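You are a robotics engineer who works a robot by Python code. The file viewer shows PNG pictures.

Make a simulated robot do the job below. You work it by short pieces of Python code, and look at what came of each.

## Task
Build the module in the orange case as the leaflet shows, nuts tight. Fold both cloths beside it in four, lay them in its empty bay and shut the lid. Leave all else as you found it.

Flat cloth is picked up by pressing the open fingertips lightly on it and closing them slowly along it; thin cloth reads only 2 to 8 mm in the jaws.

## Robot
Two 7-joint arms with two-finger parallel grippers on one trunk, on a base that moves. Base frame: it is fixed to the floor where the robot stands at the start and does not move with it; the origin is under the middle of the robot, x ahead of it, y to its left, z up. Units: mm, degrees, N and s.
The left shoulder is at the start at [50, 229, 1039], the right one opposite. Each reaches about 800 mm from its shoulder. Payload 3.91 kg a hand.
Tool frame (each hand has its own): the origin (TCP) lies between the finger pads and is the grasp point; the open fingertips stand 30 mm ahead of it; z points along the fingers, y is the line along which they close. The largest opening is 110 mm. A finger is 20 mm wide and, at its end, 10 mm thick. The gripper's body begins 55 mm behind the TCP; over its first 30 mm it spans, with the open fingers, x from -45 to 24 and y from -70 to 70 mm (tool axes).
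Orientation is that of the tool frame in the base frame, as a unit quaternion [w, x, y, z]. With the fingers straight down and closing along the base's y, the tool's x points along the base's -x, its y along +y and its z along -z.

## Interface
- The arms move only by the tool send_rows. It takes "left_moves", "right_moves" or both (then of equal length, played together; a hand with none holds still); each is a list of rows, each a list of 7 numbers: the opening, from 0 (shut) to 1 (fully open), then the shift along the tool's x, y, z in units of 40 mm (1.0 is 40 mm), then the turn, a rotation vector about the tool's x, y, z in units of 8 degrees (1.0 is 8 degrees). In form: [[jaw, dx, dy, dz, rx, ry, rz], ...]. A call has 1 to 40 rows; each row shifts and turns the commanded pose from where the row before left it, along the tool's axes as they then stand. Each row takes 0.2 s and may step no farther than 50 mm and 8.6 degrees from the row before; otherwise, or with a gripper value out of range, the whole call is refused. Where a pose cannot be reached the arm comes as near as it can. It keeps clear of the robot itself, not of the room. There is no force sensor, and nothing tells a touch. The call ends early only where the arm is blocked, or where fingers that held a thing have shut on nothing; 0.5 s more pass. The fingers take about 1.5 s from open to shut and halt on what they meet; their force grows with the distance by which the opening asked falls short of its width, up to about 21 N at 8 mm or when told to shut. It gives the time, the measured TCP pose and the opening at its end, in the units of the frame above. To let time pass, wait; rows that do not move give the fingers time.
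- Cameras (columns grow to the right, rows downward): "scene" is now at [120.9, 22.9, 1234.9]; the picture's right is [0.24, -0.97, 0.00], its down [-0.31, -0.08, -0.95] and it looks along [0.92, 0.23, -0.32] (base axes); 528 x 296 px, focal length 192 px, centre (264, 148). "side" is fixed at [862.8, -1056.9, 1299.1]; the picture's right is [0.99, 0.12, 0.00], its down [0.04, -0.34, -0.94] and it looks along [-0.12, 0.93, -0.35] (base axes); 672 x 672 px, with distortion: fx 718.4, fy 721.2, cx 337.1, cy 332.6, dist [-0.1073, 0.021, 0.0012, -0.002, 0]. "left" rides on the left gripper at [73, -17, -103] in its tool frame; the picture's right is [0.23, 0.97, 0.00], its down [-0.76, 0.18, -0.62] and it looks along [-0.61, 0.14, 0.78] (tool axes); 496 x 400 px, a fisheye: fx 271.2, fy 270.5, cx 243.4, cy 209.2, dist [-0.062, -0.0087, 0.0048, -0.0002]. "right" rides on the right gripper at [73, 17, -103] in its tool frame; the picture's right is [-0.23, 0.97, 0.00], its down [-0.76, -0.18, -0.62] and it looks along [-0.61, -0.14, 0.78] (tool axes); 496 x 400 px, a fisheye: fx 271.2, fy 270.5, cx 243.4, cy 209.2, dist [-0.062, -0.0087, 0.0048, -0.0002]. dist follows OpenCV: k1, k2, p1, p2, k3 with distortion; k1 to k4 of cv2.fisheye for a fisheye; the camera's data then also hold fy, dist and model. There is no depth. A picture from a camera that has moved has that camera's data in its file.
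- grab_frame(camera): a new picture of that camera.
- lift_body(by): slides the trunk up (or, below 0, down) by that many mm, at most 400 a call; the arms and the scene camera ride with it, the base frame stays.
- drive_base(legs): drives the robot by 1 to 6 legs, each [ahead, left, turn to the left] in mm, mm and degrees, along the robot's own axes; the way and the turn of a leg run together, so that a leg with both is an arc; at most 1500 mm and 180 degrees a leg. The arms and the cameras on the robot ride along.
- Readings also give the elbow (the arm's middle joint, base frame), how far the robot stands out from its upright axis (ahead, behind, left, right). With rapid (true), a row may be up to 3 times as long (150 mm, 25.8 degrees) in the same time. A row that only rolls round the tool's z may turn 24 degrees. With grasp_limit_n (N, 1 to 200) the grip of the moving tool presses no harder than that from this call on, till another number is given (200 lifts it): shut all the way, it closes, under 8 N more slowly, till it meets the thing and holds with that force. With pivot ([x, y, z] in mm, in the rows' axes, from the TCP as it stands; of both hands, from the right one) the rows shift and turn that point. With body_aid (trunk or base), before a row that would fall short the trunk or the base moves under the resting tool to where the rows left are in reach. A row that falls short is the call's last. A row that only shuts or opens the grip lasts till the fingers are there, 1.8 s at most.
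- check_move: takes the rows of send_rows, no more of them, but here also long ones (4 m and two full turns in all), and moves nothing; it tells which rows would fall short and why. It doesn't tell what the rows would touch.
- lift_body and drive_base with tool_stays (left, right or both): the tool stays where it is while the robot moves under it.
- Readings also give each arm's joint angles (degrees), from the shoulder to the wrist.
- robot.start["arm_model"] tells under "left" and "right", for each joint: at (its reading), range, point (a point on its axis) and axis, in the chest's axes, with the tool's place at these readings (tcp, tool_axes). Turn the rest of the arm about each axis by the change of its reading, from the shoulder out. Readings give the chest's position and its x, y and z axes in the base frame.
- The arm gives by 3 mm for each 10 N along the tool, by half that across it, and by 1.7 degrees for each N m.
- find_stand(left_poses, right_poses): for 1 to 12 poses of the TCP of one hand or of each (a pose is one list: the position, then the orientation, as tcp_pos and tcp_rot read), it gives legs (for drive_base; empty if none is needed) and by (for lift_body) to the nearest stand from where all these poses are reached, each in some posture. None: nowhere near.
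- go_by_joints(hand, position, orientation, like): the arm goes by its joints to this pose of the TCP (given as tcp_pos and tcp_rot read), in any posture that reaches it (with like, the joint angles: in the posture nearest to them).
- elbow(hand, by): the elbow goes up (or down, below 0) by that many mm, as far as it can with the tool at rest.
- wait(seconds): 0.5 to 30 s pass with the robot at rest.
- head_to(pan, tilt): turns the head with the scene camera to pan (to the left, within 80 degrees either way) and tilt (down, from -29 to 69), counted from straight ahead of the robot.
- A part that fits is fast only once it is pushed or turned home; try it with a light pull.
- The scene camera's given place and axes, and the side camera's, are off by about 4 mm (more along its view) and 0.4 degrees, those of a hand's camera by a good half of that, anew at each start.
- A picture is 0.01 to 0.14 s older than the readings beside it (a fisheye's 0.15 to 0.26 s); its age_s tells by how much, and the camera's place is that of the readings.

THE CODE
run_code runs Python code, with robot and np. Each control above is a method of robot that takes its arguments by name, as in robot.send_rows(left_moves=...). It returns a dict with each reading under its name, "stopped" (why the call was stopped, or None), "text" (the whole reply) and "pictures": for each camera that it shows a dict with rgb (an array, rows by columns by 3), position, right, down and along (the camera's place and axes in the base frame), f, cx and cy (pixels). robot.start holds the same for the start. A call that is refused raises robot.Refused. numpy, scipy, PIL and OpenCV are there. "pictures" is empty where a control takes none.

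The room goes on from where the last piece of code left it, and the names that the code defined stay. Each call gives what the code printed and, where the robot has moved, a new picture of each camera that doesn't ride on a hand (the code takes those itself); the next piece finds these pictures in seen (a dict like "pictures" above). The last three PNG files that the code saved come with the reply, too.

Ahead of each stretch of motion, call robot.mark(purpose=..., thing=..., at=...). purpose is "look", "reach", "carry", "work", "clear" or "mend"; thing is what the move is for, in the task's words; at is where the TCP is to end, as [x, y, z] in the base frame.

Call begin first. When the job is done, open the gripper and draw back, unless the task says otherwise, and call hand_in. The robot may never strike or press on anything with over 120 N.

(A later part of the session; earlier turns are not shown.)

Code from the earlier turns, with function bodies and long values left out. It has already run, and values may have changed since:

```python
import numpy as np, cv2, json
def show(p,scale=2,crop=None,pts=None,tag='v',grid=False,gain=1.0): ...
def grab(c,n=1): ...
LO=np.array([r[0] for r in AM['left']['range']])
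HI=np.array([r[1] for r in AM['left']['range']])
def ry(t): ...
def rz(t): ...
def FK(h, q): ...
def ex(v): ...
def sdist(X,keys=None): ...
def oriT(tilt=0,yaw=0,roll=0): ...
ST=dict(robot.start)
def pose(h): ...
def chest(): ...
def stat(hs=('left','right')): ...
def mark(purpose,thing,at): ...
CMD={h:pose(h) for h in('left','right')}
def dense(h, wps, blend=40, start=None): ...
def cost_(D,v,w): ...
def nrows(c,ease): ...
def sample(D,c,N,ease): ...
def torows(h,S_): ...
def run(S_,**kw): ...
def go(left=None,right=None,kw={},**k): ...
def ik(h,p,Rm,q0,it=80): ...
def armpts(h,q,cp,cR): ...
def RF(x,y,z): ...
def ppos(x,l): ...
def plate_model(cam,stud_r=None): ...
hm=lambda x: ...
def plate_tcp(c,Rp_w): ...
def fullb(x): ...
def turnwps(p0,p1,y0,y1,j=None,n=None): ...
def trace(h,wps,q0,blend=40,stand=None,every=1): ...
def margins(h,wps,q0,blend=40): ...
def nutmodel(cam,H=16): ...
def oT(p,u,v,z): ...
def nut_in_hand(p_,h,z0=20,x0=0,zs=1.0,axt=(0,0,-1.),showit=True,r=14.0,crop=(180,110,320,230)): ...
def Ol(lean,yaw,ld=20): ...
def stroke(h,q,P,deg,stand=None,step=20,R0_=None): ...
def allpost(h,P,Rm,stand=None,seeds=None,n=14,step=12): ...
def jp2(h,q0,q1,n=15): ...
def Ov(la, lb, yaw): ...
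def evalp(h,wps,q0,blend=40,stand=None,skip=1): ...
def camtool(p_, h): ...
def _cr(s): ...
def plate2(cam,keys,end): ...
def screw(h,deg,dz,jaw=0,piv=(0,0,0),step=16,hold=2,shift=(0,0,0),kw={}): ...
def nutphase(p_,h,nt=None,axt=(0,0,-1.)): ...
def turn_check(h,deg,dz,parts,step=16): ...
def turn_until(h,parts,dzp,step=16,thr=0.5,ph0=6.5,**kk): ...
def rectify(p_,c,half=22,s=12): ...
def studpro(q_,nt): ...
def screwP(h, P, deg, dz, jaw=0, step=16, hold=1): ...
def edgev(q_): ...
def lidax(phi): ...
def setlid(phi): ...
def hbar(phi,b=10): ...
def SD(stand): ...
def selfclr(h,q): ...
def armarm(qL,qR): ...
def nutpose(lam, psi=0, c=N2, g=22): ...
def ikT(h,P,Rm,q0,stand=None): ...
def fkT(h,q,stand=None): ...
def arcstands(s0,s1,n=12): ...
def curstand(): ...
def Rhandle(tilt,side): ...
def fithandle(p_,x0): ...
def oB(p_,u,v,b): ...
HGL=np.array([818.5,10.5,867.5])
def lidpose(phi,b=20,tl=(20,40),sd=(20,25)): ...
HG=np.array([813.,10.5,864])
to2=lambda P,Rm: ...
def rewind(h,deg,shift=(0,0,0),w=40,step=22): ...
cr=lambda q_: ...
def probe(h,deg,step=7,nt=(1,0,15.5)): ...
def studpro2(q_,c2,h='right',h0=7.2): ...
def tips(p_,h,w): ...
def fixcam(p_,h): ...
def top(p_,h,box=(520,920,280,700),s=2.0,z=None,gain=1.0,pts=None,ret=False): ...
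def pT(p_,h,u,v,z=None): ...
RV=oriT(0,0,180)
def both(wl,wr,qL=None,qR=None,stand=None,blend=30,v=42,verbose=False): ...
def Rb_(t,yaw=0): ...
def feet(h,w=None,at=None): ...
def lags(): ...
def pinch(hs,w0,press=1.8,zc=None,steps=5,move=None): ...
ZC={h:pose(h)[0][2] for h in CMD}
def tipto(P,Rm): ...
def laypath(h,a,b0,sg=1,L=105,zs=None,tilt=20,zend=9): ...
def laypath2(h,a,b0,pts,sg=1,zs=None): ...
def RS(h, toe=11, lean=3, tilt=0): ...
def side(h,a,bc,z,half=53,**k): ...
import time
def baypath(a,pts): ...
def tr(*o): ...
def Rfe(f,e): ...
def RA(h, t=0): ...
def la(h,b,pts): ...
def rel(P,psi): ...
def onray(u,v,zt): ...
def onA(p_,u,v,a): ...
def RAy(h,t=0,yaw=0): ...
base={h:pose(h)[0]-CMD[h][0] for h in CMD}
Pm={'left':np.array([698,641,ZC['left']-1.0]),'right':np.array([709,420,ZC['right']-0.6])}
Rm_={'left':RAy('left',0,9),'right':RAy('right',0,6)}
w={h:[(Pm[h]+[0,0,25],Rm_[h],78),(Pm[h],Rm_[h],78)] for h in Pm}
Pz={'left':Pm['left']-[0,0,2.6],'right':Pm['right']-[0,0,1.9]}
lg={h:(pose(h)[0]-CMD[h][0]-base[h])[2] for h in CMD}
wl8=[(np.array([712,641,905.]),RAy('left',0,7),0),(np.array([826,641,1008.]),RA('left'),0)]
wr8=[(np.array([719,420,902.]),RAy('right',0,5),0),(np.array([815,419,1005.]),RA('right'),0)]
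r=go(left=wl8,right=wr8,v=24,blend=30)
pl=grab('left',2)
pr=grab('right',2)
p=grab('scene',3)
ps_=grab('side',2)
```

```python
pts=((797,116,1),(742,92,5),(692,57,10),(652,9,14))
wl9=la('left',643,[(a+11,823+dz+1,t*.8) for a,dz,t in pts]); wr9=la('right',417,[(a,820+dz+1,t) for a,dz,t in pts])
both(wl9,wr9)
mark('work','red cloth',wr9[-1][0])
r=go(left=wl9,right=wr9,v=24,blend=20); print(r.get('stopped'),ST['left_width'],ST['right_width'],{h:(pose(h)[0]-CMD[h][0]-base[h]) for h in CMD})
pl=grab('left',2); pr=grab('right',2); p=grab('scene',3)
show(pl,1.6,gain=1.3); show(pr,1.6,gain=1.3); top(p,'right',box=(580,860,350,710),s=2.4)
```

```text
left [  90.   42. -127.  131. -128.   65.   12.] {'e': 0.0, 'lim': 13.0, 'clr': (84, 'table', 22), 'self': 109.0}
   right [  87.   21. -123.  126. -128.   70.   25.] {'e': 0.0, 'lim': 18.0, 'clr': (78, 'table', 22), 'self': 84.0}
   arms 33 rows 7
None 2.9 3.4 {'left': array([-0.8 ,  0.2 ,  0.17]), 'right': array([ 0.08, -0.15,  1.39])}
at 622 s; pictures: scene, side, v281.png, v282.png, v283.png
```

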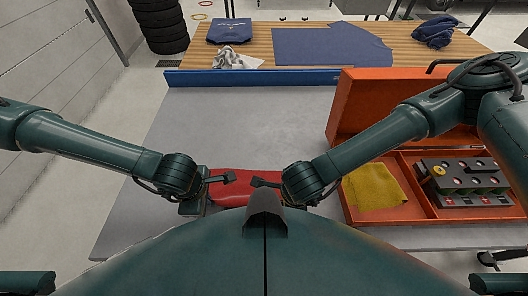

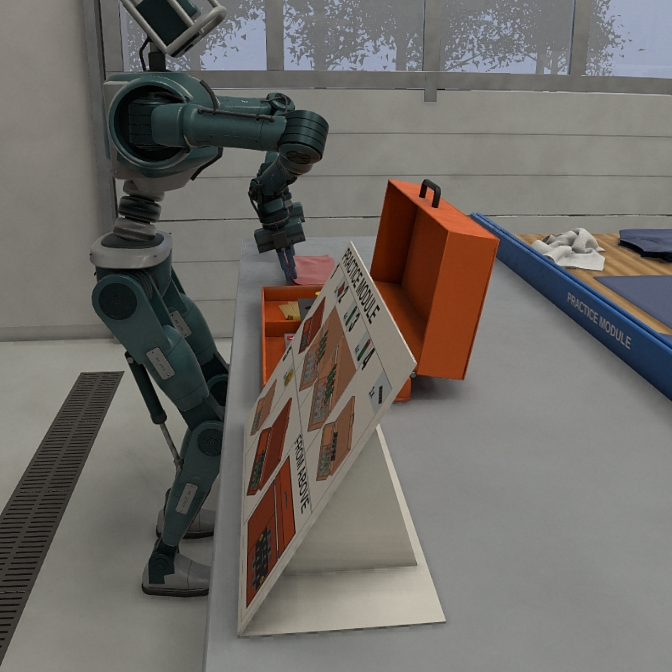

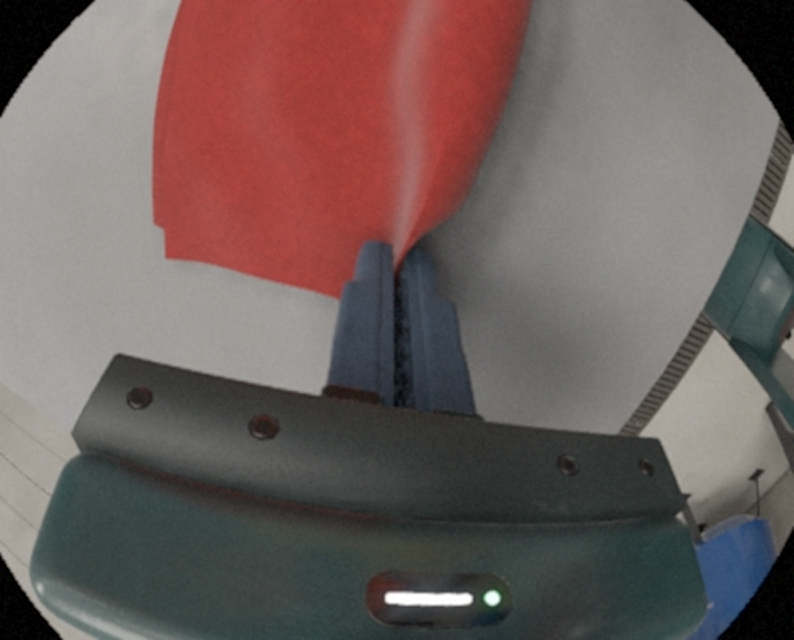

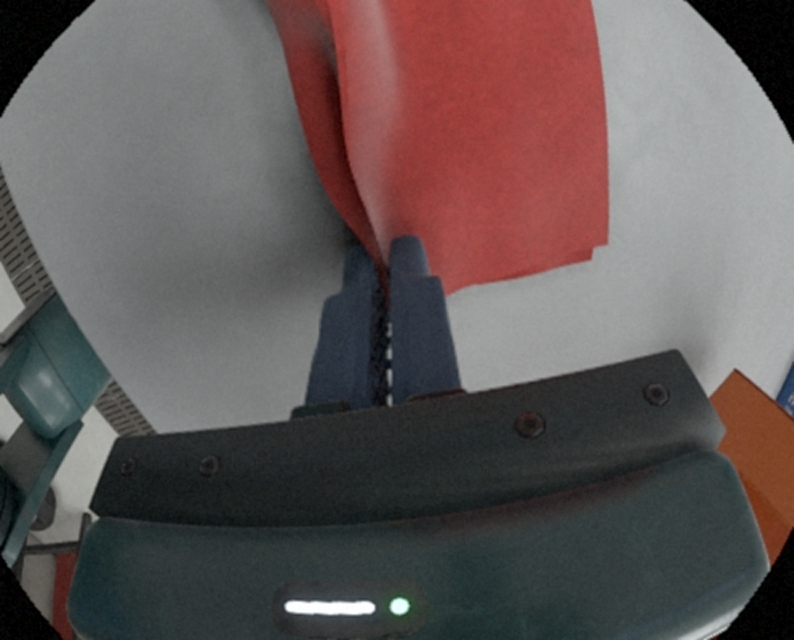

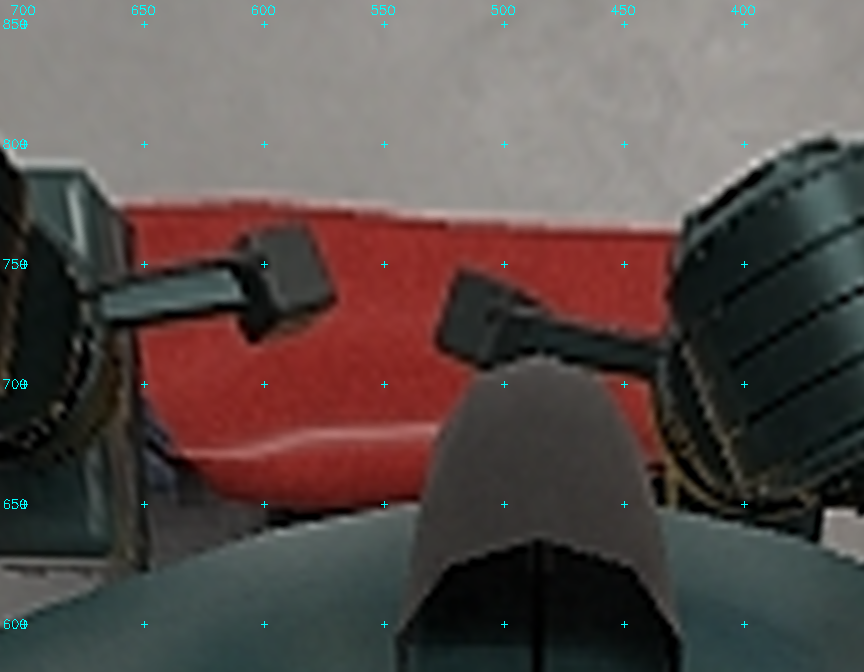

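```python
wl10=[(tipto([628,643,836],RA('left',4)),RA('left',4),34),(np.array([625,690,925.]),RAy('left',0,15),50),(np.array([660,790,1020.]),RV,50)]
wr10=[(tipto([618,417,833],RA('right',6)),RA('right',6),34),(np.array([630,430,925.]),RAy('right',0,-15),60),(np.array([693,530,935.]),RV,84)]
both(wl10,wr10)
mark('clear','red cloth',wr10[0][0])
r=run({h:[(CMD[h][0]+[-4,0,0],CMD[h][1],18),(CMD[h][0]+[-8,0,1.5],CMD[h][1],32)] for h in CMD}); print(r.get('stopped'),ST['left_width'],ST['right_width'])
mark('reach','red cloth',wr10[-1][0])
r=go(left=wl10,right=wr10,v=30,blend=18); print(r.get('stopped')); stat(); base={h:pose(h)[0]-CMD[h][0] for h in CMD}; print(base)
pr=grab('right',3); p=grab('scene',3)
show(pr,1.6,gain=1.3); top(pr,'right',box=(580,820,360,700),s=2.6); top(p,'right',box=(580,820,360,700),s=2.6)
```

```text
left [ 117.   79. -117.  133.  -87.   86.   53.] {'e': 0.0, 'lim': 5.0, 'clr': (90, 'table', 22), 'self': 105.0}
   right [  89.    7. -103.  101.  -94.   77.   93.] {'e': 0.0, 'lim': 17.0, 'clr': (84, 'table', 26), 'self': 81.0}
   arms 36 rows 14
None 31.9 31.5
None
t 626.5 chest [ 334.81  490.7  1205.1 ] hd -1.1 out [460.0, 300.0, 600.0, 300.0]
left [ 659.99  789.41 1020.5 ] w 49.9 z [   0.   -0. -100.] x [100.   0.   0.] q [ 115.   79. -115.  133.  -87.   86.   54.] elb [ 466. 1019. 1229.] clr 253 ('table', 20)
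right [693.1  531.08 934.6 ] w 83.2 z [  -0.   -0. -100.] x [100.  -0.  -0.] q [  89.    7. -104.  100.  -93.   77.   93.] elb [ 690.  239. 1196.] clr 144 ('lid', 7)
{'left': array([-0.01, -0.59,  0.5 ]), 'right': array([ 0.1 ,  1.08, -0.4 ])}
at 627 s; pictures: scene, side, v284.png, v285.png, v286.png
```

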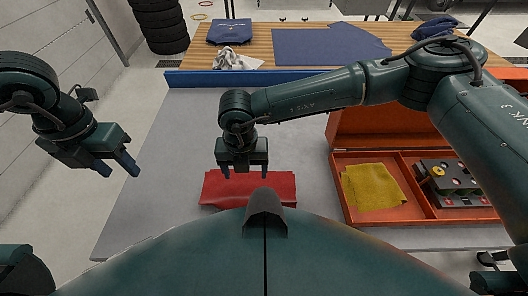

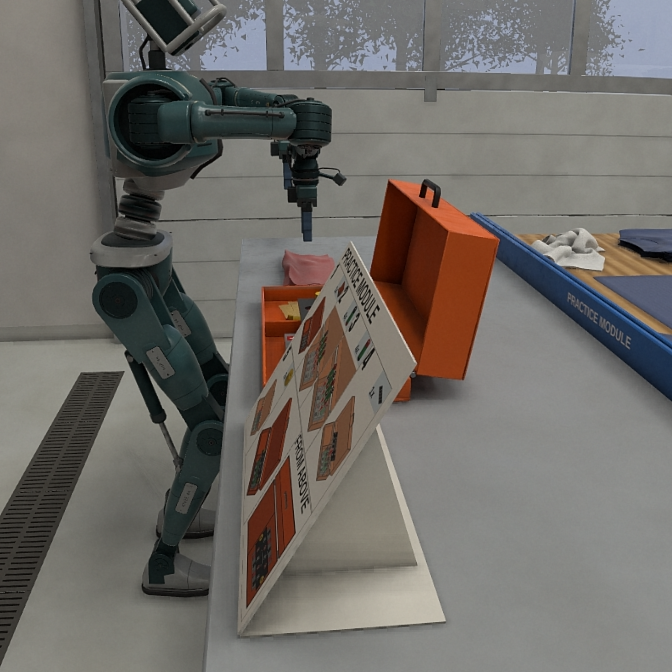

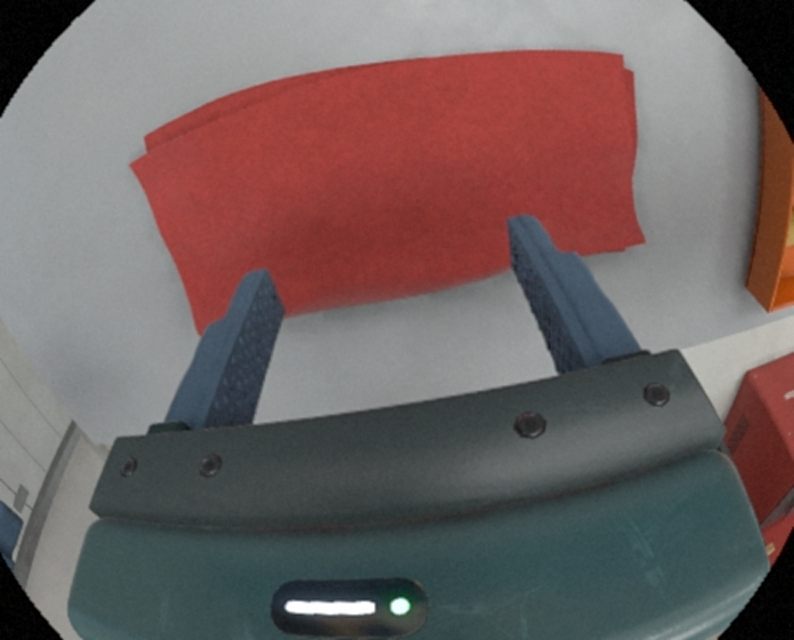

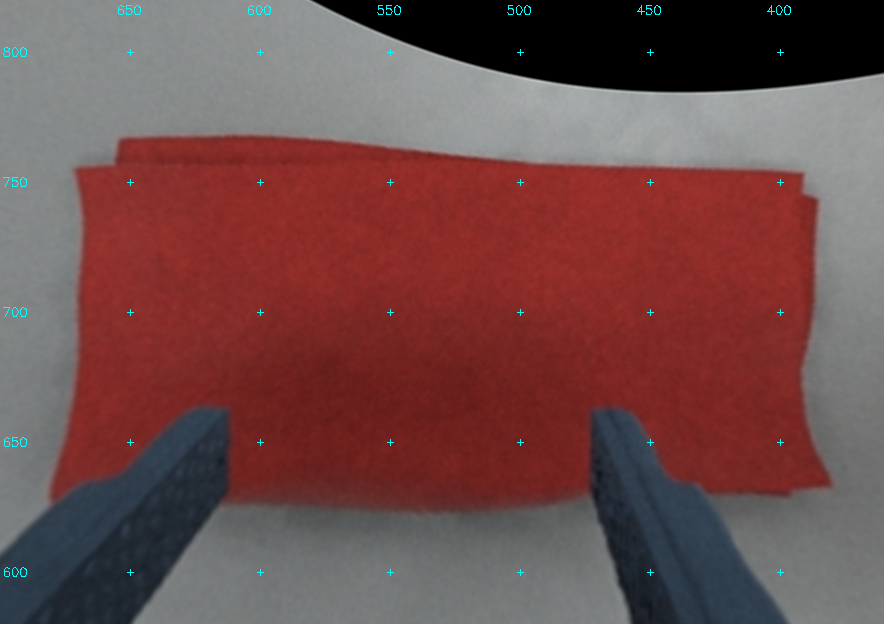

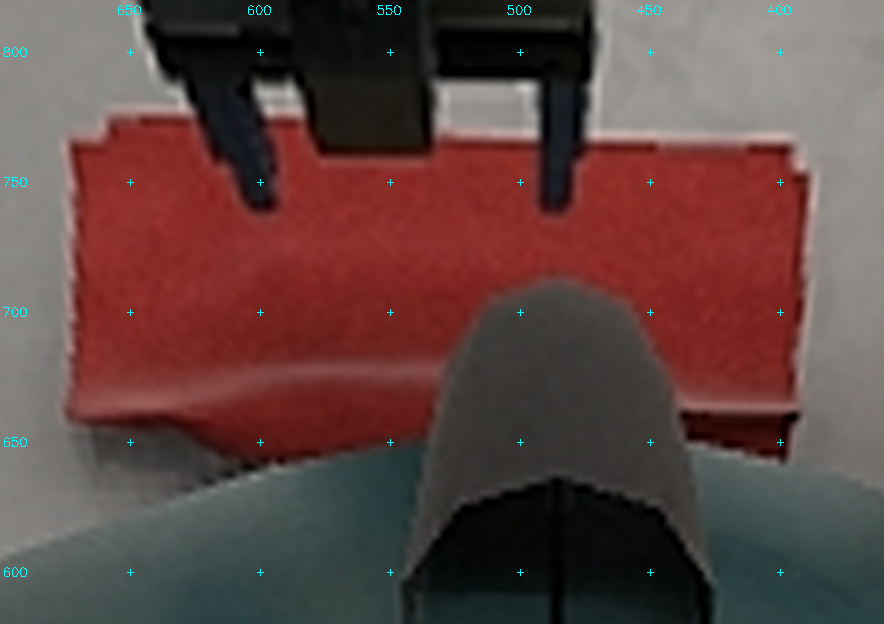

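```python
Rq=oriT(0,-1.5,180); Pq=np.array([693,528.3,850.])
mark('reach','red cloth',Pq)
r=go(right=[(Pq+[0,0,24],Rq,84),(Pq,Rq,84)],v=18,blend=10); lg=(pose('right')[0]-CMD['right'][0]-base['right'])[2]; print(r.get('stopped'),lg)
if lg>0.6:
    mark('work','red cloth',Pq); c0=Pq+[0,0,lg-2.5]
    r=run({'right':[(c0,Rq,w) for w in list(np.arange(81,11,-6))+[6,0,0]]})
    print(r.get('stopped'),ST['right_width'],pose('right')[0]-CMD['right'][0]-base['right'])
pr=grab('right',3); show(pr,2,gain=1.3)
p=grab('side',2); show(p,4,crop=(230,200,400,320),gain=1.2)
```

```text
None 1.5
right off by [0.32 0.57 2.  ] 0.4 deg
None 6.3 [ 0.22 -0.5   2.4 ]
at 638 s; pictures: scene, side, v287.png, v288.png
```

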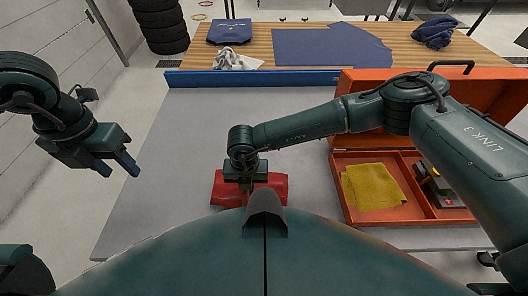

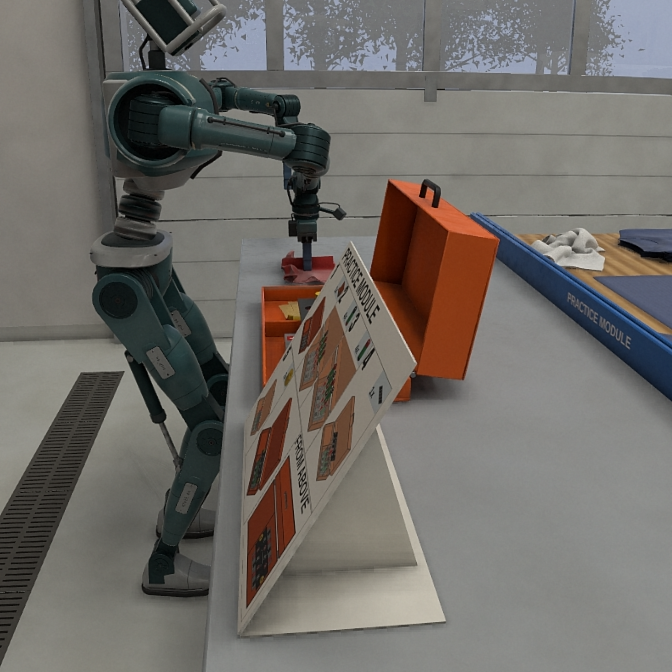

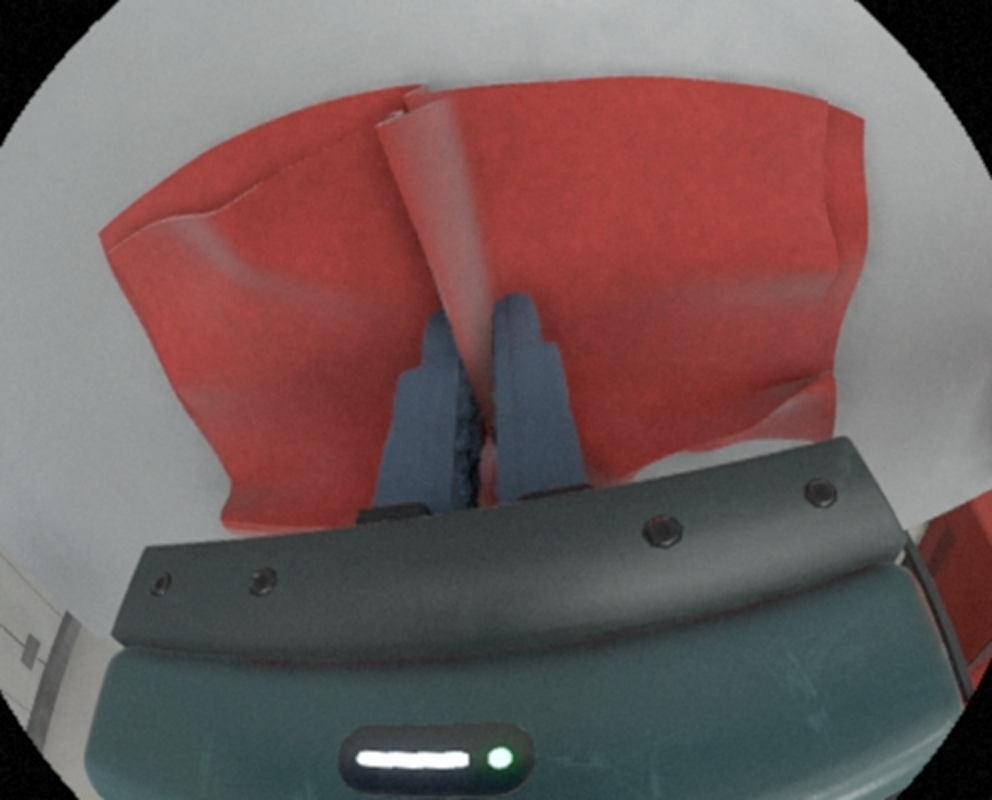

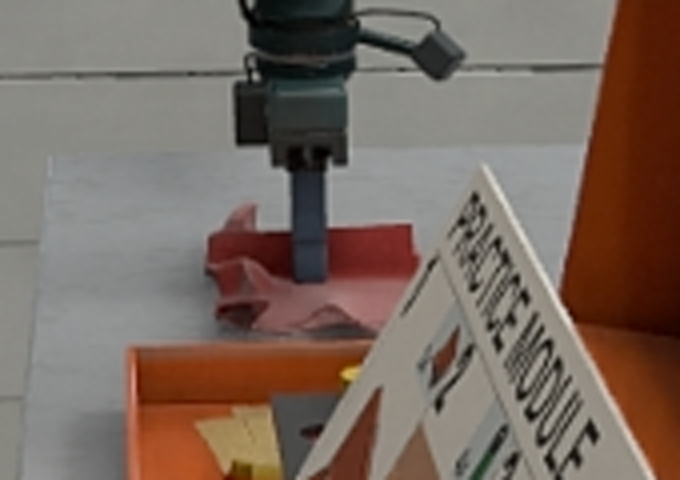

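```python
mark('carry','red cloth',[698,440,1025])
r=go(right=[(np.array([693,528,935.]),Rq,0),(np.array([698,440,1025.]),RV,0)],v=24,blend=45)
print(r.get('stopped'),ST['right_width'])
pr=grab('right',2); show(pr,1.6,gain=1.3)
p=grab('side',2); show(p,4,crop=(240,160,400,320),gain=1.3)
p=grab('scene',2); show(p,5,crop=(240,90,440,230),gain=1.4)
wb=baypath(698,((345,988,0),(272,962,3),(204,924,6),(154,890,8),(119,860,7))); both(None,wb)
```

```text
None 3.2
   left [ 115.   79. -115.  133.  -87.   86.   54.] {'e': 0.0, 'lim': 11.0, 'clr': (253, 'table', 20), 'self': 210.0}
   right [  86.   79. -109.  110.  -93.   65.   30.] {'e': 0.0, 'lim': 19.0, 'clr': (28, 'studL', 20), 'self': 152.0}
   arms 266 rows 10
at 642 s; pictures: scene, side, v289.png, v290.png, v291.png
```

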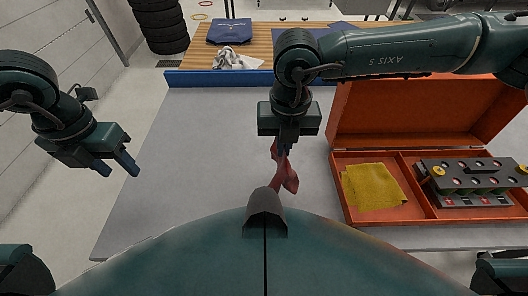

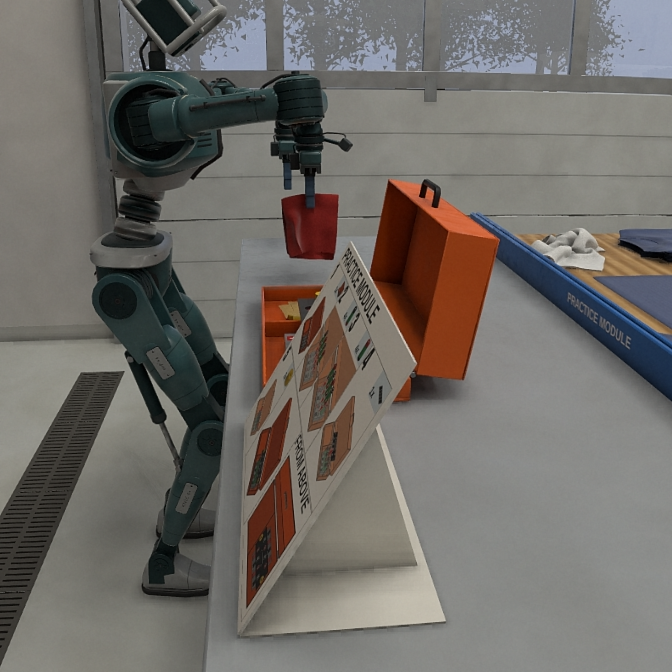

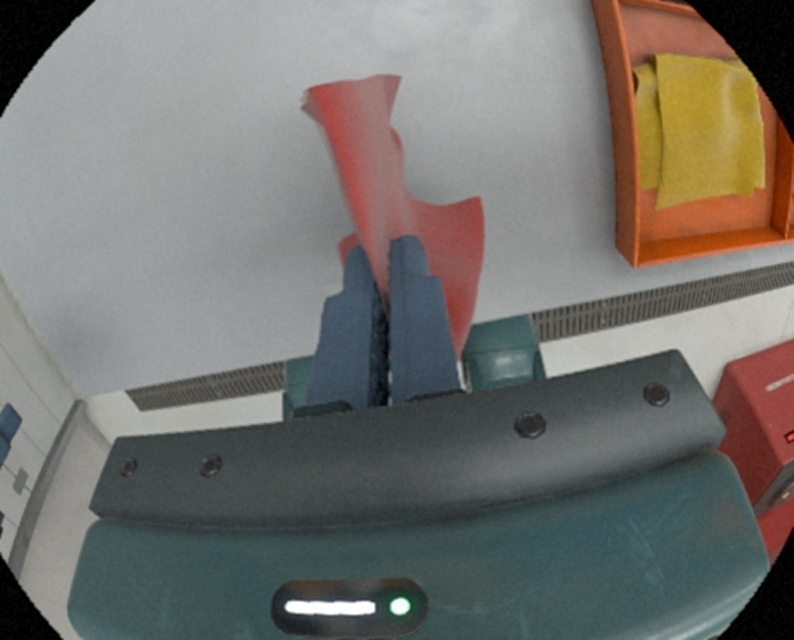

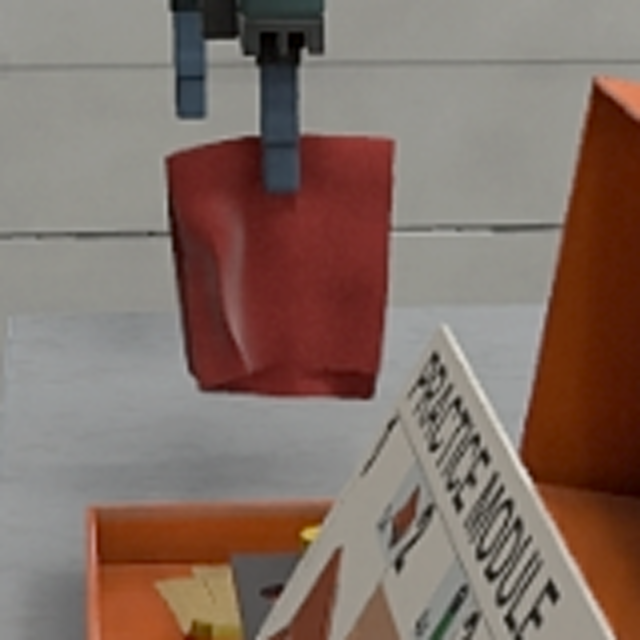

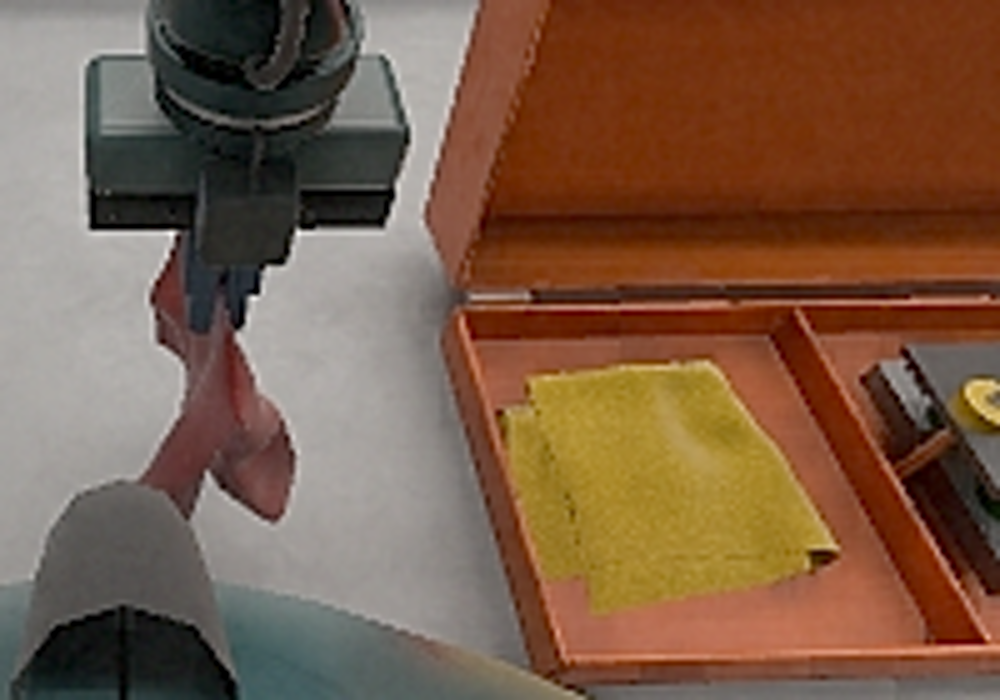

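```python
wb=baypath(700,((350,958,0),(272,944,3),(204,918,6),(154,888,8),(120,858,7)))
mark('carry','red cloth',wb[-1][0])
r=go(right=wb,v=25,blend=22)
print(r.get('stopped'),ST['right_width'],pose('right')[0]-CMD['right'][0])
pr=grab('right',3); show(pr,2,gain=1.2)
p=grab('scene',2); show(p,5,crop=(310,110,470,240),gain=1.2)
p=grab('side',2); show(p,4,crop=(230,220,400,360),gain=1.2)
```

```text
None 3.2 [-0.13  0.26  0.02]
at 645 s; pictures: scene, side, v292.png, v293.png, v294.png
```

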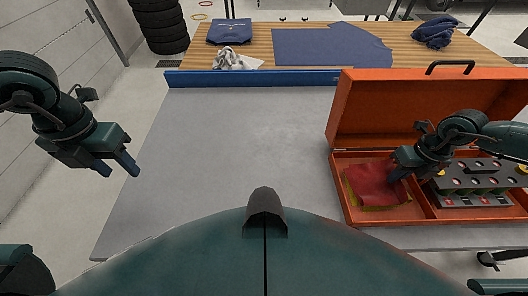

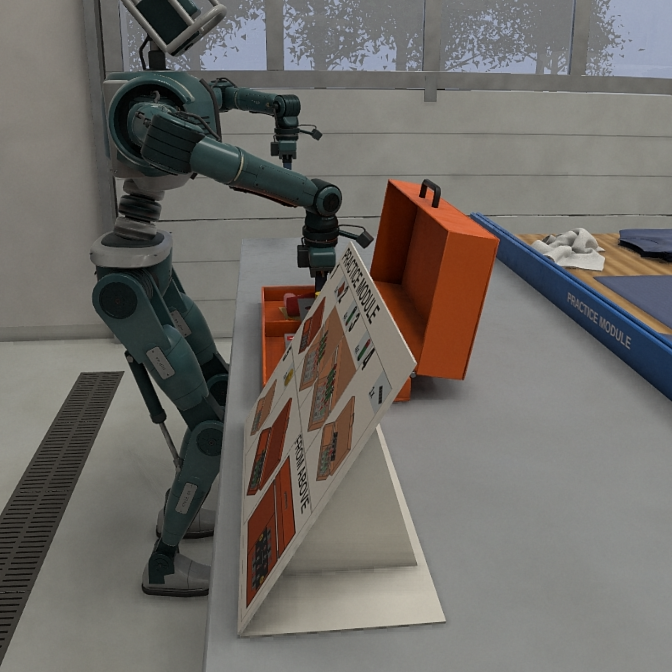

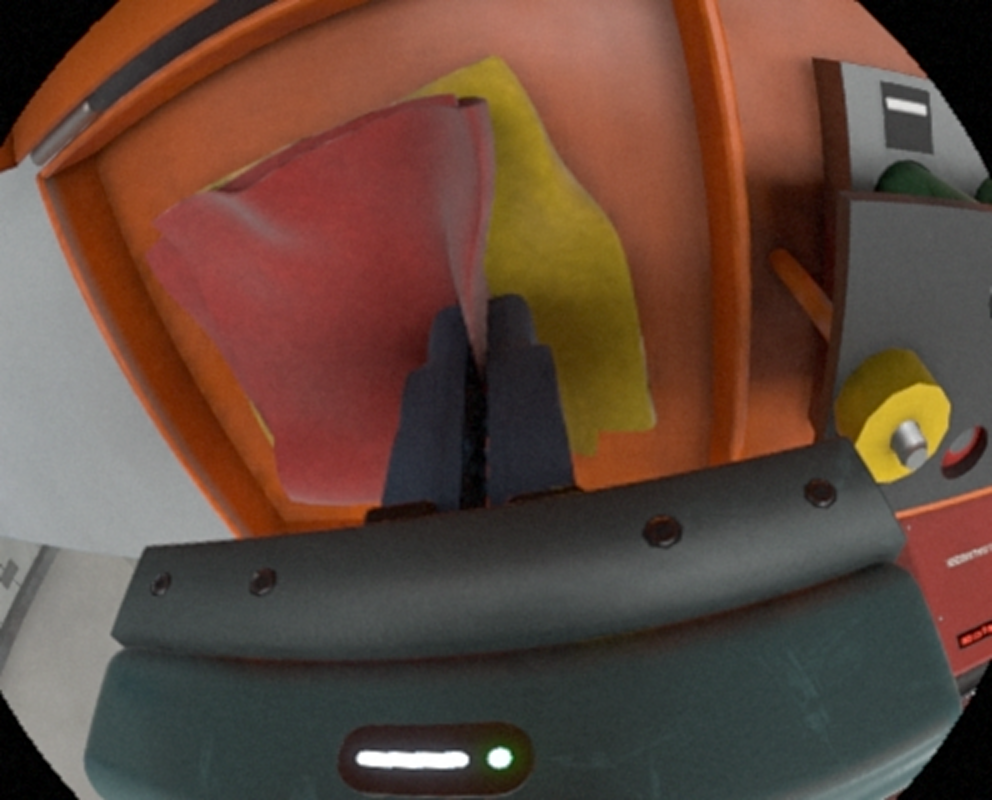

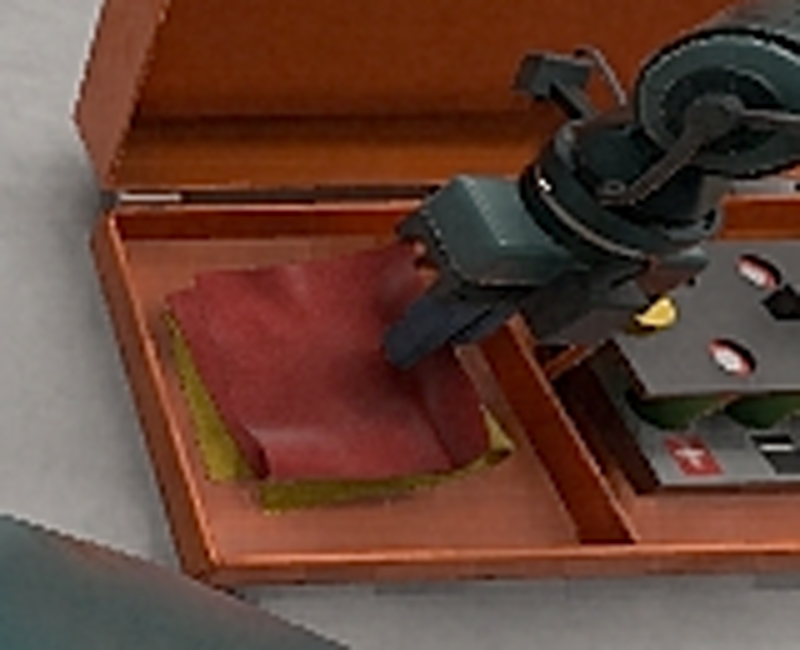

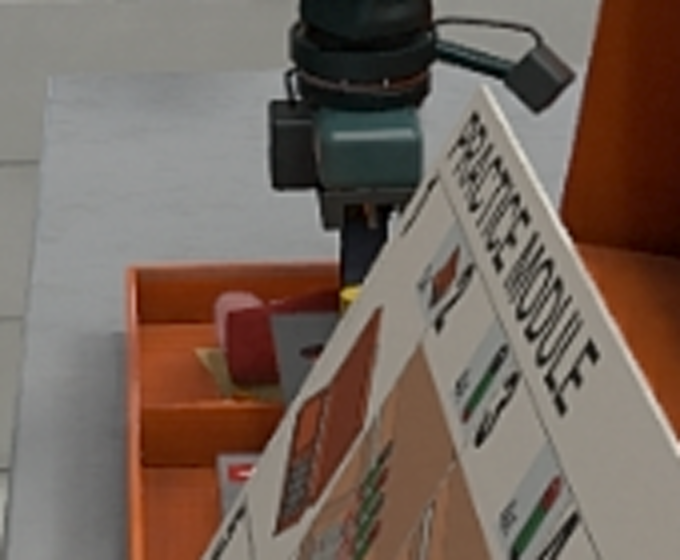

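```python
print(HG,HGL,[ (ph,np.round(hbar(ph))) for ph in(100,60,0)])
p=grab('scene',3); pf=fixcam(p,'right'); ps_=grab('side',3)
show(p,7,crop=(410,50,500,90),grid=10); show(ps_,7,crop=(400,170,470,220),grid=10)
```

```text
[813.   10.5 864. ] [818.5  10.5 867.5] [(100, array([ 884.,   10., 1112.])), (60, array([ 708.,   10., 1100.])), (0, array([556.,  10., 891.]))]
at 645 s; pictures: v295.png, v296.png
```

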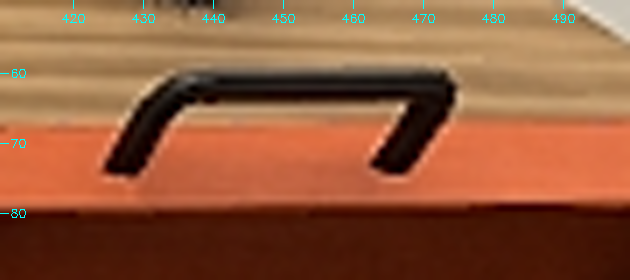

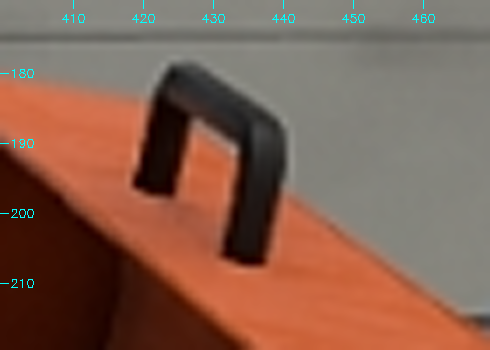

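```python
psf=fixcam(ps_,'right'); print('bar ends',tr((pf,436,62),(psf,425,182)),tr((pf,472,62),(psf,437,189)))
def RH(t,sd,yaw=0): return rz(np.radians(yaw))@ry(np.radians(-t))@ex(np.radians([sd,0,0]))@oriT(0,90,180)   # sd>0: fingers lean to +b
def lp(phi,tl,sd,b=18,back=17):
    s=(100.5-phi)/100.5; Rm=RH(tl[0]+(tl[1]-tl[0])*s,sd[0]+(sd[1]-sd[0])*s); eu,ed=lidax(phi); P=HG+eu*255.7+ed*27; P[1]=b
    return P-Rm[:,2]*back,Rm
def simlid(stand,tl,sd):
    cp,cR=SD(stand); q=np.array(ST['right_joint angles'],float); setlid(100.5); P0,R0=lp(100.5,tl,sd)
    p_,Rm=FK('right',q)[:2]; st=(p_@cR.T+cp,cR@Rm); off=cp-chest()[0]; off[2]=0
    D=dense('right',[(st[0]+[0,0,130],RV,30),(np.array([720,120,1160.])+off*.5,oriT(0,50,180),30),(P0-R0[:,2]*60,R0,30),(P0,R0,30)],30,start=st); C=cost_(D,42,8); Sx=sample(D,C,nrows(C,True),True); E=0
    for P,Rm,j in Sx: q,e_=ik('right',cR.T@(P-cp),cR.T@Rm,q); E=max(E,e_)
    out=[]; lim=99; sc=999; cl=(999,)
    for ph in np.arange(100.5,-3,-3.4):
        P,Rm=lp(ph,tl,sd); q,e_=ik('right',cR.T@(P-cp),cR.T@Rm,q); E=max(E,e_); lim=min(lim,(q-LO).min(),(HI-q).min()); sc=min(sc,selfclr('right',q)); setlid(max(ph,0))
        X,rr=armpts('right',q,cp,cR); d=sdist(X); m={k:(v-rr).min() for k,v in d.items() if k!='handle'}; k=min(m,key=m.get)
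        if m[k]<cl[0]: cl=(round(m[k]),k,round(ph))
        out.append(q.round())
    setlid(100.5); print(stand,tl,sd,'err',round(E,1),'lim',round(lim),'self',round(sc),cl,out[0],out[-1])
cs=(334.8,490.7,-1.1,1203)
for stand in(cs,(250,400,0,1203),(170,300,0,1203)):
    for tl,sd in(((22,50),(0,0)),((22,50),(-15,-15)),((22,45),(-20,-25)),((22,55),(10,10))): simlid(stand,tl,sd)
```

```text
bar ends (array([ 895.,   61., 1107.]), [0.9, 0.9]) (array([ 895.,  -29., 1107.]), [2.1, 2.1])
(334.8, 490.7, -1.1, 1203) (22, 50) (0, 0) err 0.0 lim 2 self 154 (60, 'lid', -2) [102.  66. -88.  77. -92.  81. -80.] [  97.  144. -134.  127.  -97.   15. -119.]
(334.8, 490.7, -1.1, 1203) (22, 50) (-15, -15) err 19.4 lim 2 self 152 (49, 'lid', -2) [ 104.   63.  -93.   84. -106.   85.  -68.] [ 100.  145. -139.  134. -162.   22.  -58.]
(334.8, 490.7, -1.1, 1203) (22, 45) (-20, -25) err 42.0 lim 2 self 151 (11, 'lid', -2) [ 105.   62.  -95.   86. -111.   87.  -65.] [ 116.  145. -145.  137. -162.   49.  -63.]
(334.8, 490.7, -1.1, 1203) (22, 55) (10, 10) err 0.0 lim 2 self 153 (61, 'lid', -2) [100.  66. -86.  71. -82.  81. -88.] [ 102.  145. -134.  119.  -54.   26. -163.]
(250, 400, 0, 1203) (22, 50) (0, 0) err 13.6 lim 2 self 174 (63, 'lid', -2) [100.  48. -89.  63. -94.  80. -74.] [ 106.  127. -145.  137. -162.   27.  -45.]
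(250, 400, 0, 1203) (22, 50) (-15, -15) err 46.2 lim 2 self 177 (36, 'lid', 15) [ 103.   44.  -95.   68. -105.   84.  -64.] [ 112.  130. -145.  142. -162.   43.  -47.]
(250, 400, 0, 1203) (22, 45) (-20, -25) err 48.0 lim 2 self 133 (15, 'lid', 15) [ 104.   42.  -97.   68. -109.   85.  -61.] [  98.   72. -145.  142. -162.   89.   13.]
(250, 400, 0, 1203) (22, 55) (10, 10) err 3.9 lim 2 self 185 (62, 'lid', -2) [ 98.  49. -85.  58. -85.  79. -82.] [ 102.  125. -145.  131. -162.    9.  -46.]
(170, 300, 0, 1203) (22, 50) (0, 0) err 44.8 lim 2 self -64 (62, 'lid', -2) [ 99.  20. -89.  30. -93.  78. -79.] [ -15.  -21.   26.  136. -162.   70. -125.]
(170, 300, 0, 1203) (22, 50) (-15, -15) err 27.7 lim 2 self 114 (42, 'lid', -2) [ 101.   15.  -97.   31. -102.   80.  -71.] [  98.   44. -145.  135. -162.   87.   34.]
(170, 300, 0, 1203) (22, 45) (-20, -25) err 0.0 lim 2 self 106 (38, 'lid', -2) [ 101.   13.  -99.   30. -105.   81.  -69.] [  90.   45. -138.  133. -162.   96.   29.]
(170, 300, 0, 1203) (22, 55) (10, 10) err 0.0 lim 2 self 137 (61, 'lid', -2) [ 98.  21. -84.  25. -86.  78. -88.] [ -33.   42.    3.  133. -162.   39.  -61.]
at 645 s; pictures: none, as the robot has not moved
```

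```python
def RH(t,sd,flip=1): return ry(np.radians(-t))@ex(np.radians([sd,0,0]))@oriT(0,90*flip,180)
def lp(phi,tl,sd,flip=1,b=18,back=17):
    s=(100.5-phi)/100.5; Rm=RH(tl[0]+(tl[1]-tl[0])*s,sd[0]+(sd[1]-sd[0])*s,flip); eu,ed=lidax(phi); P=HG+eu*255.7+ed*27; P[1]=b
    return P-Rm[:,2]*back,Rm
def simlid(stand,tl,sd,flip):
    cp,cR=SD(stand); q=np.array(ST['right_joint angles'],float); P0,R0=lp(100.5,tl,sd,flip)
    p_,Rm=FK('right',q)[:2]; st=(p_@cR.T+cp,cR@Rm); off=cp-chest()[0]
    D=dense('right',[(st[0]+[0,0,130],RV,30),(np.array([720,120,1160.])+off*.5,oriT(0,50*flip,180),30),(P0-R0[:,2]*60,R0,30),(P0,R0,30)],30,start=st); C=cost_(D,42,8); Sx=sample(D,C,nrows(C,True),True); E=0
    for P,Rm,j in Sx: q,e_=ik('right',cR.T@(P-cp),cR.T@Rm,q); E=max(E,e_)
    out=[]
    for ph in np.arange(100.5,-3,-5.1):
        P,Rm=lp(ph,tl,sd,flip); q,e_=ik('right',cR.T@(P-cp),cR.T@Rm,q); E=max(E,e_); out.append(q.copy())
        if E>1: return None
    Q=np.array(out); return min((Q-LO).min(),(HI-Q).min()),abs(Q[:,5]).min(),abs(np.diff(Q,axis=0)).max(),Q[0].round(),Q[-1].round(),selfclr('right',q)
res=[]; t0=time.time()
for stand in(cs,(334.8,490.7,-1.1,1080),(260,490,0,1203),(260,490,0,1100),(220,450,-25,1203),(200,400,-20,1120)):
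    for flip in(1,-1):
        for te in(35,48):
            for sd in((0,0),(0,20),(0,-15)):
                o=simlid(stand,(22,te),sd,flip)
                if o: res.append((stand,flip,te,sd)+o)
res.sort(key=lambda x:-min(x[4],x[5]*.7)); print(time.time()-t0)
for x in res[:14]+[x for x in res if x[0]==cs][:5]: print(x[:4],round(x[4]),round(x[5]),round(x[6]),x[7],x[8],round(x[9]))
```

```text
5.102414131164551
((260, 490, 0, 1203), 1, 35, (0, 20)) 20 40 8 [100.  52. -88.  53. -91.  80. -89.] [ 101.  120. -127.  111.  -69.   40. -124.] 204
((260, 490, 0, 1203), -1, 35, (0, 20)) 19 41 8 [102.  52. -91.  53. -90.  79.  92.] [ 104.  121. -128.  111.  -71.   41.   57.] 203
((260, 490, 0, 1100), 1, 35, (0, 20)) 19 65 11 [112.  43. -89.  38. -91.  90. -95.] [ 113.  128. -111.  118.  -76.   65. -109.] 192
((260, 490, 0, 1100), -1, 35, (0, 20)) 18 66 11 [112.  43. -91.  38. -89.  90.  85.] [ 115.  129. -112.  118.  -77.   66.   71.] 191
((260, 490, 0, 1203), 1, 35, (0, 0)) 14 33 9 [100.  52. -88.  53. -91.  80. -89.] [  96.  121. -126.  126. -123.   33.  -72.] 203
((260, 490, 0, 1203), -1, 35, (0, 0)) 14 34 9 [102.  52. -91.  53. -90.  79.  92.] [  98.  122. -127.  126. -122.   34.  106.] 201
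((260, 490, 0, 1203), 1, 48, (0, 20)) 13 38 9 [100.  52. -88.  53. -91.  80. -89.] [ 112.  131. -134.  110.  -64.   38. -142.] 186
((260, 490, 0, 1203), -1, 48, (0, 20)) 13 39 9 [102.  52. -91.  53. -90.  79.  92.] [ 114.  132. -134.  110.  -65.   39.   39.] 183
((260, 490, 0, 1203), 1, 48, (0, 0)) 12 19 10 [100.  52. -88.  53. -91.  80. -89.] [ 103.  130. -135.  125. -129.   19.  -78.] 186
((260, 490, 0, 1203), -1, 48, (0, 0)) 11 20 10 [102.  52. -91.  53. -90.  79.  92.] [ 104.  131. -136.  125. -127.   20.   99.] 184
((260, 490, 0, 1100), 1, 35, (0, 0)) 10 61 11 [112.  43. -89.  38. -91.  90. -95.] [ 112.  131. -111.  133. -106.   61.  -85.] 187
((260, 490, 0, 1100), -1, 35, (0, 0)) 10 63 11 [112.  43. -91.  38. -89.  90.  85.] [ 114.  131. -112.  133. -106.   63.   95.] 186
((260, 490, 0, 1100), 1, 48, (0, 20)) 10 58 12 [112.  43. -89.  38. -91.  90. -95.] [ 118.  137. -115.  119.  -74.   58. -122.] 174
((260, 490, 0, 1100), -1, 48, (0, 20)) 9 59 12 [112.  43. -91.  38. -89.  90.  85.] [ 120.  138. -116.  119.  -75.   59.   58.] 172
((334.8, 490.7, -1.1, 1203), 1, 35, (0, 20)) 8 55 6 [102.  66. -89.  77. -92.  81. -80.] [ 110.  139. -126.  116.  -77.   55. -129.] 169
((334.8, 490.7, -1.1, 1203), -1, 35, (0, 20)) 7 57 6 [104.  66. -91.  77. -91.  81. 100.] [ 112.  140. -126.  116.  -78.   57.   52.] 166
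((334.8, 490.7, -1.1, 1203), 1, 35, (0, 0)) 5 41 6 [102.  66. -89.  77. -92.  81. -80.] [ 104.  142. -128.  131. -113.   41.  -98.] 160
((334.8, 490.7, -1.1, 1203), -1, 35, (0, 0)) 3 44 6 [104.  66. -91.  77. -91.  81. 100.] [ 107.  144. -128.  131. -113.   44.   80.] 156
((334.8, 490.7, -1.1, 1203), 1, 48, (0, 0)) 2 19 10 [102.  66. -89.  77. -92.  81. -80.] [  99.  145. -133.  128. -102.   19. -114.] 154
at 645 s; pictures: none, as the robot has not moved
```

```python
TL,SDn=(22,35),(10,18)
print(simlid(cs,TL,SDn,1))
c0,R0=CMD['right']; P0,Rl0=lp(100.5,TL,SDn)
wup=[(c0+np.array([0,-24,8.]),Rb_(3),30),(np.array([698,100,975.]),RV,30),(np.array([740,50,1170.]),oriT(0,45,180),30),(P0-Rl0[:,2]*62,Rl0,30)]
both(None,wup)
arc=[lp(ph,TL,SDn)+(0,) for ph in list(np.arange(100.5,0,-10))+[-2]]
seq=[(w[0],w[1],w[2]) for w in wup+arc]
r=robot.check_move(right_moves=torows('right',seq)); print(r['text'][:900])
```

```text
(np.float64(9.13310847927977), np.float64(50.54873415828023), np.float64(6.230536919628847), array([100.,  66., -86.,  71., -82.,  81., -88.]), array([ 106.,  138., -125.,  117.,  -78.,   51., -127.]), 171.03744123320882)
   left [ 115.   79. -115.  133.  -87.   86.   54.] {'e': 0.0, 'lim': 11.0, 'clr': (253, 'table', 20), 'self': 210.0}
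   right [106.  67. -84.  70. -82.  89. -88.] {'e': 0.0, 'lim': 5.0, 'clr': (29, 'studL', 20), 'self': 208.0}
   arms 286 rows 16
every row is in reach
at 645 s; pictures: scene, side
```

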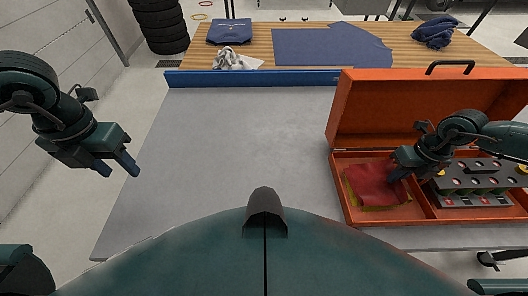

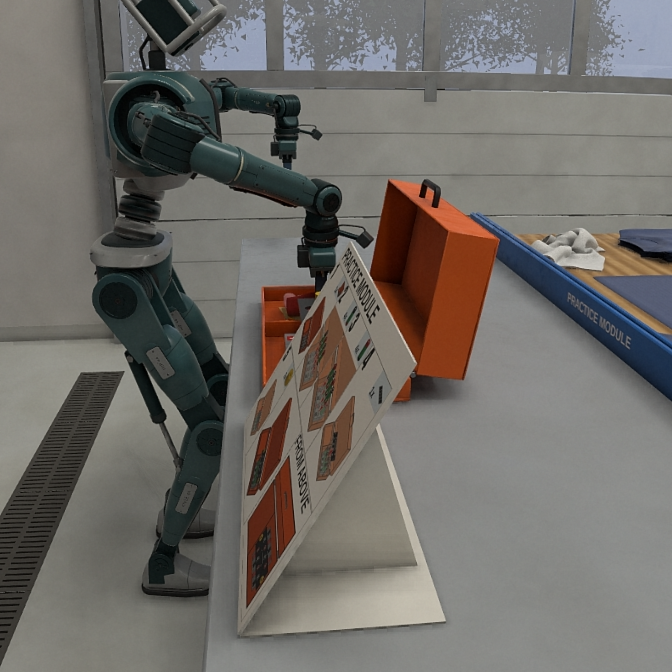

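```python
mark('clear','red cloth',wup[1][0])
r=run({'right':[(c0+np.array([0,-3,-3.]),R0,18),(c0+np.array([0,-7,-4.]),R0,30)]}); print(r.get('stopped'),ST['right_width'])
r=go(right=[(c0+np.array([0,-27,3.]),Rb_(2),30),(np.array([698,100,975.]),RV,30)],v=24,blend=12); print(r.get('stopped'))
pr=grab('right',3); p=grab('scene',3); ps_=grab('side',3)
top(pr,'right',box=(570,830,30,290),s=3,z=845,gain=1.2); show(p,6,crop=(320,130,460,240),gain=1.2); show(ps_,6,crop=(250,265,350,345),gain=1.2)
```

```text
None 30.4
None
at 648 s; pictures: scene, side, v297.png, v298.png, v299.png
```

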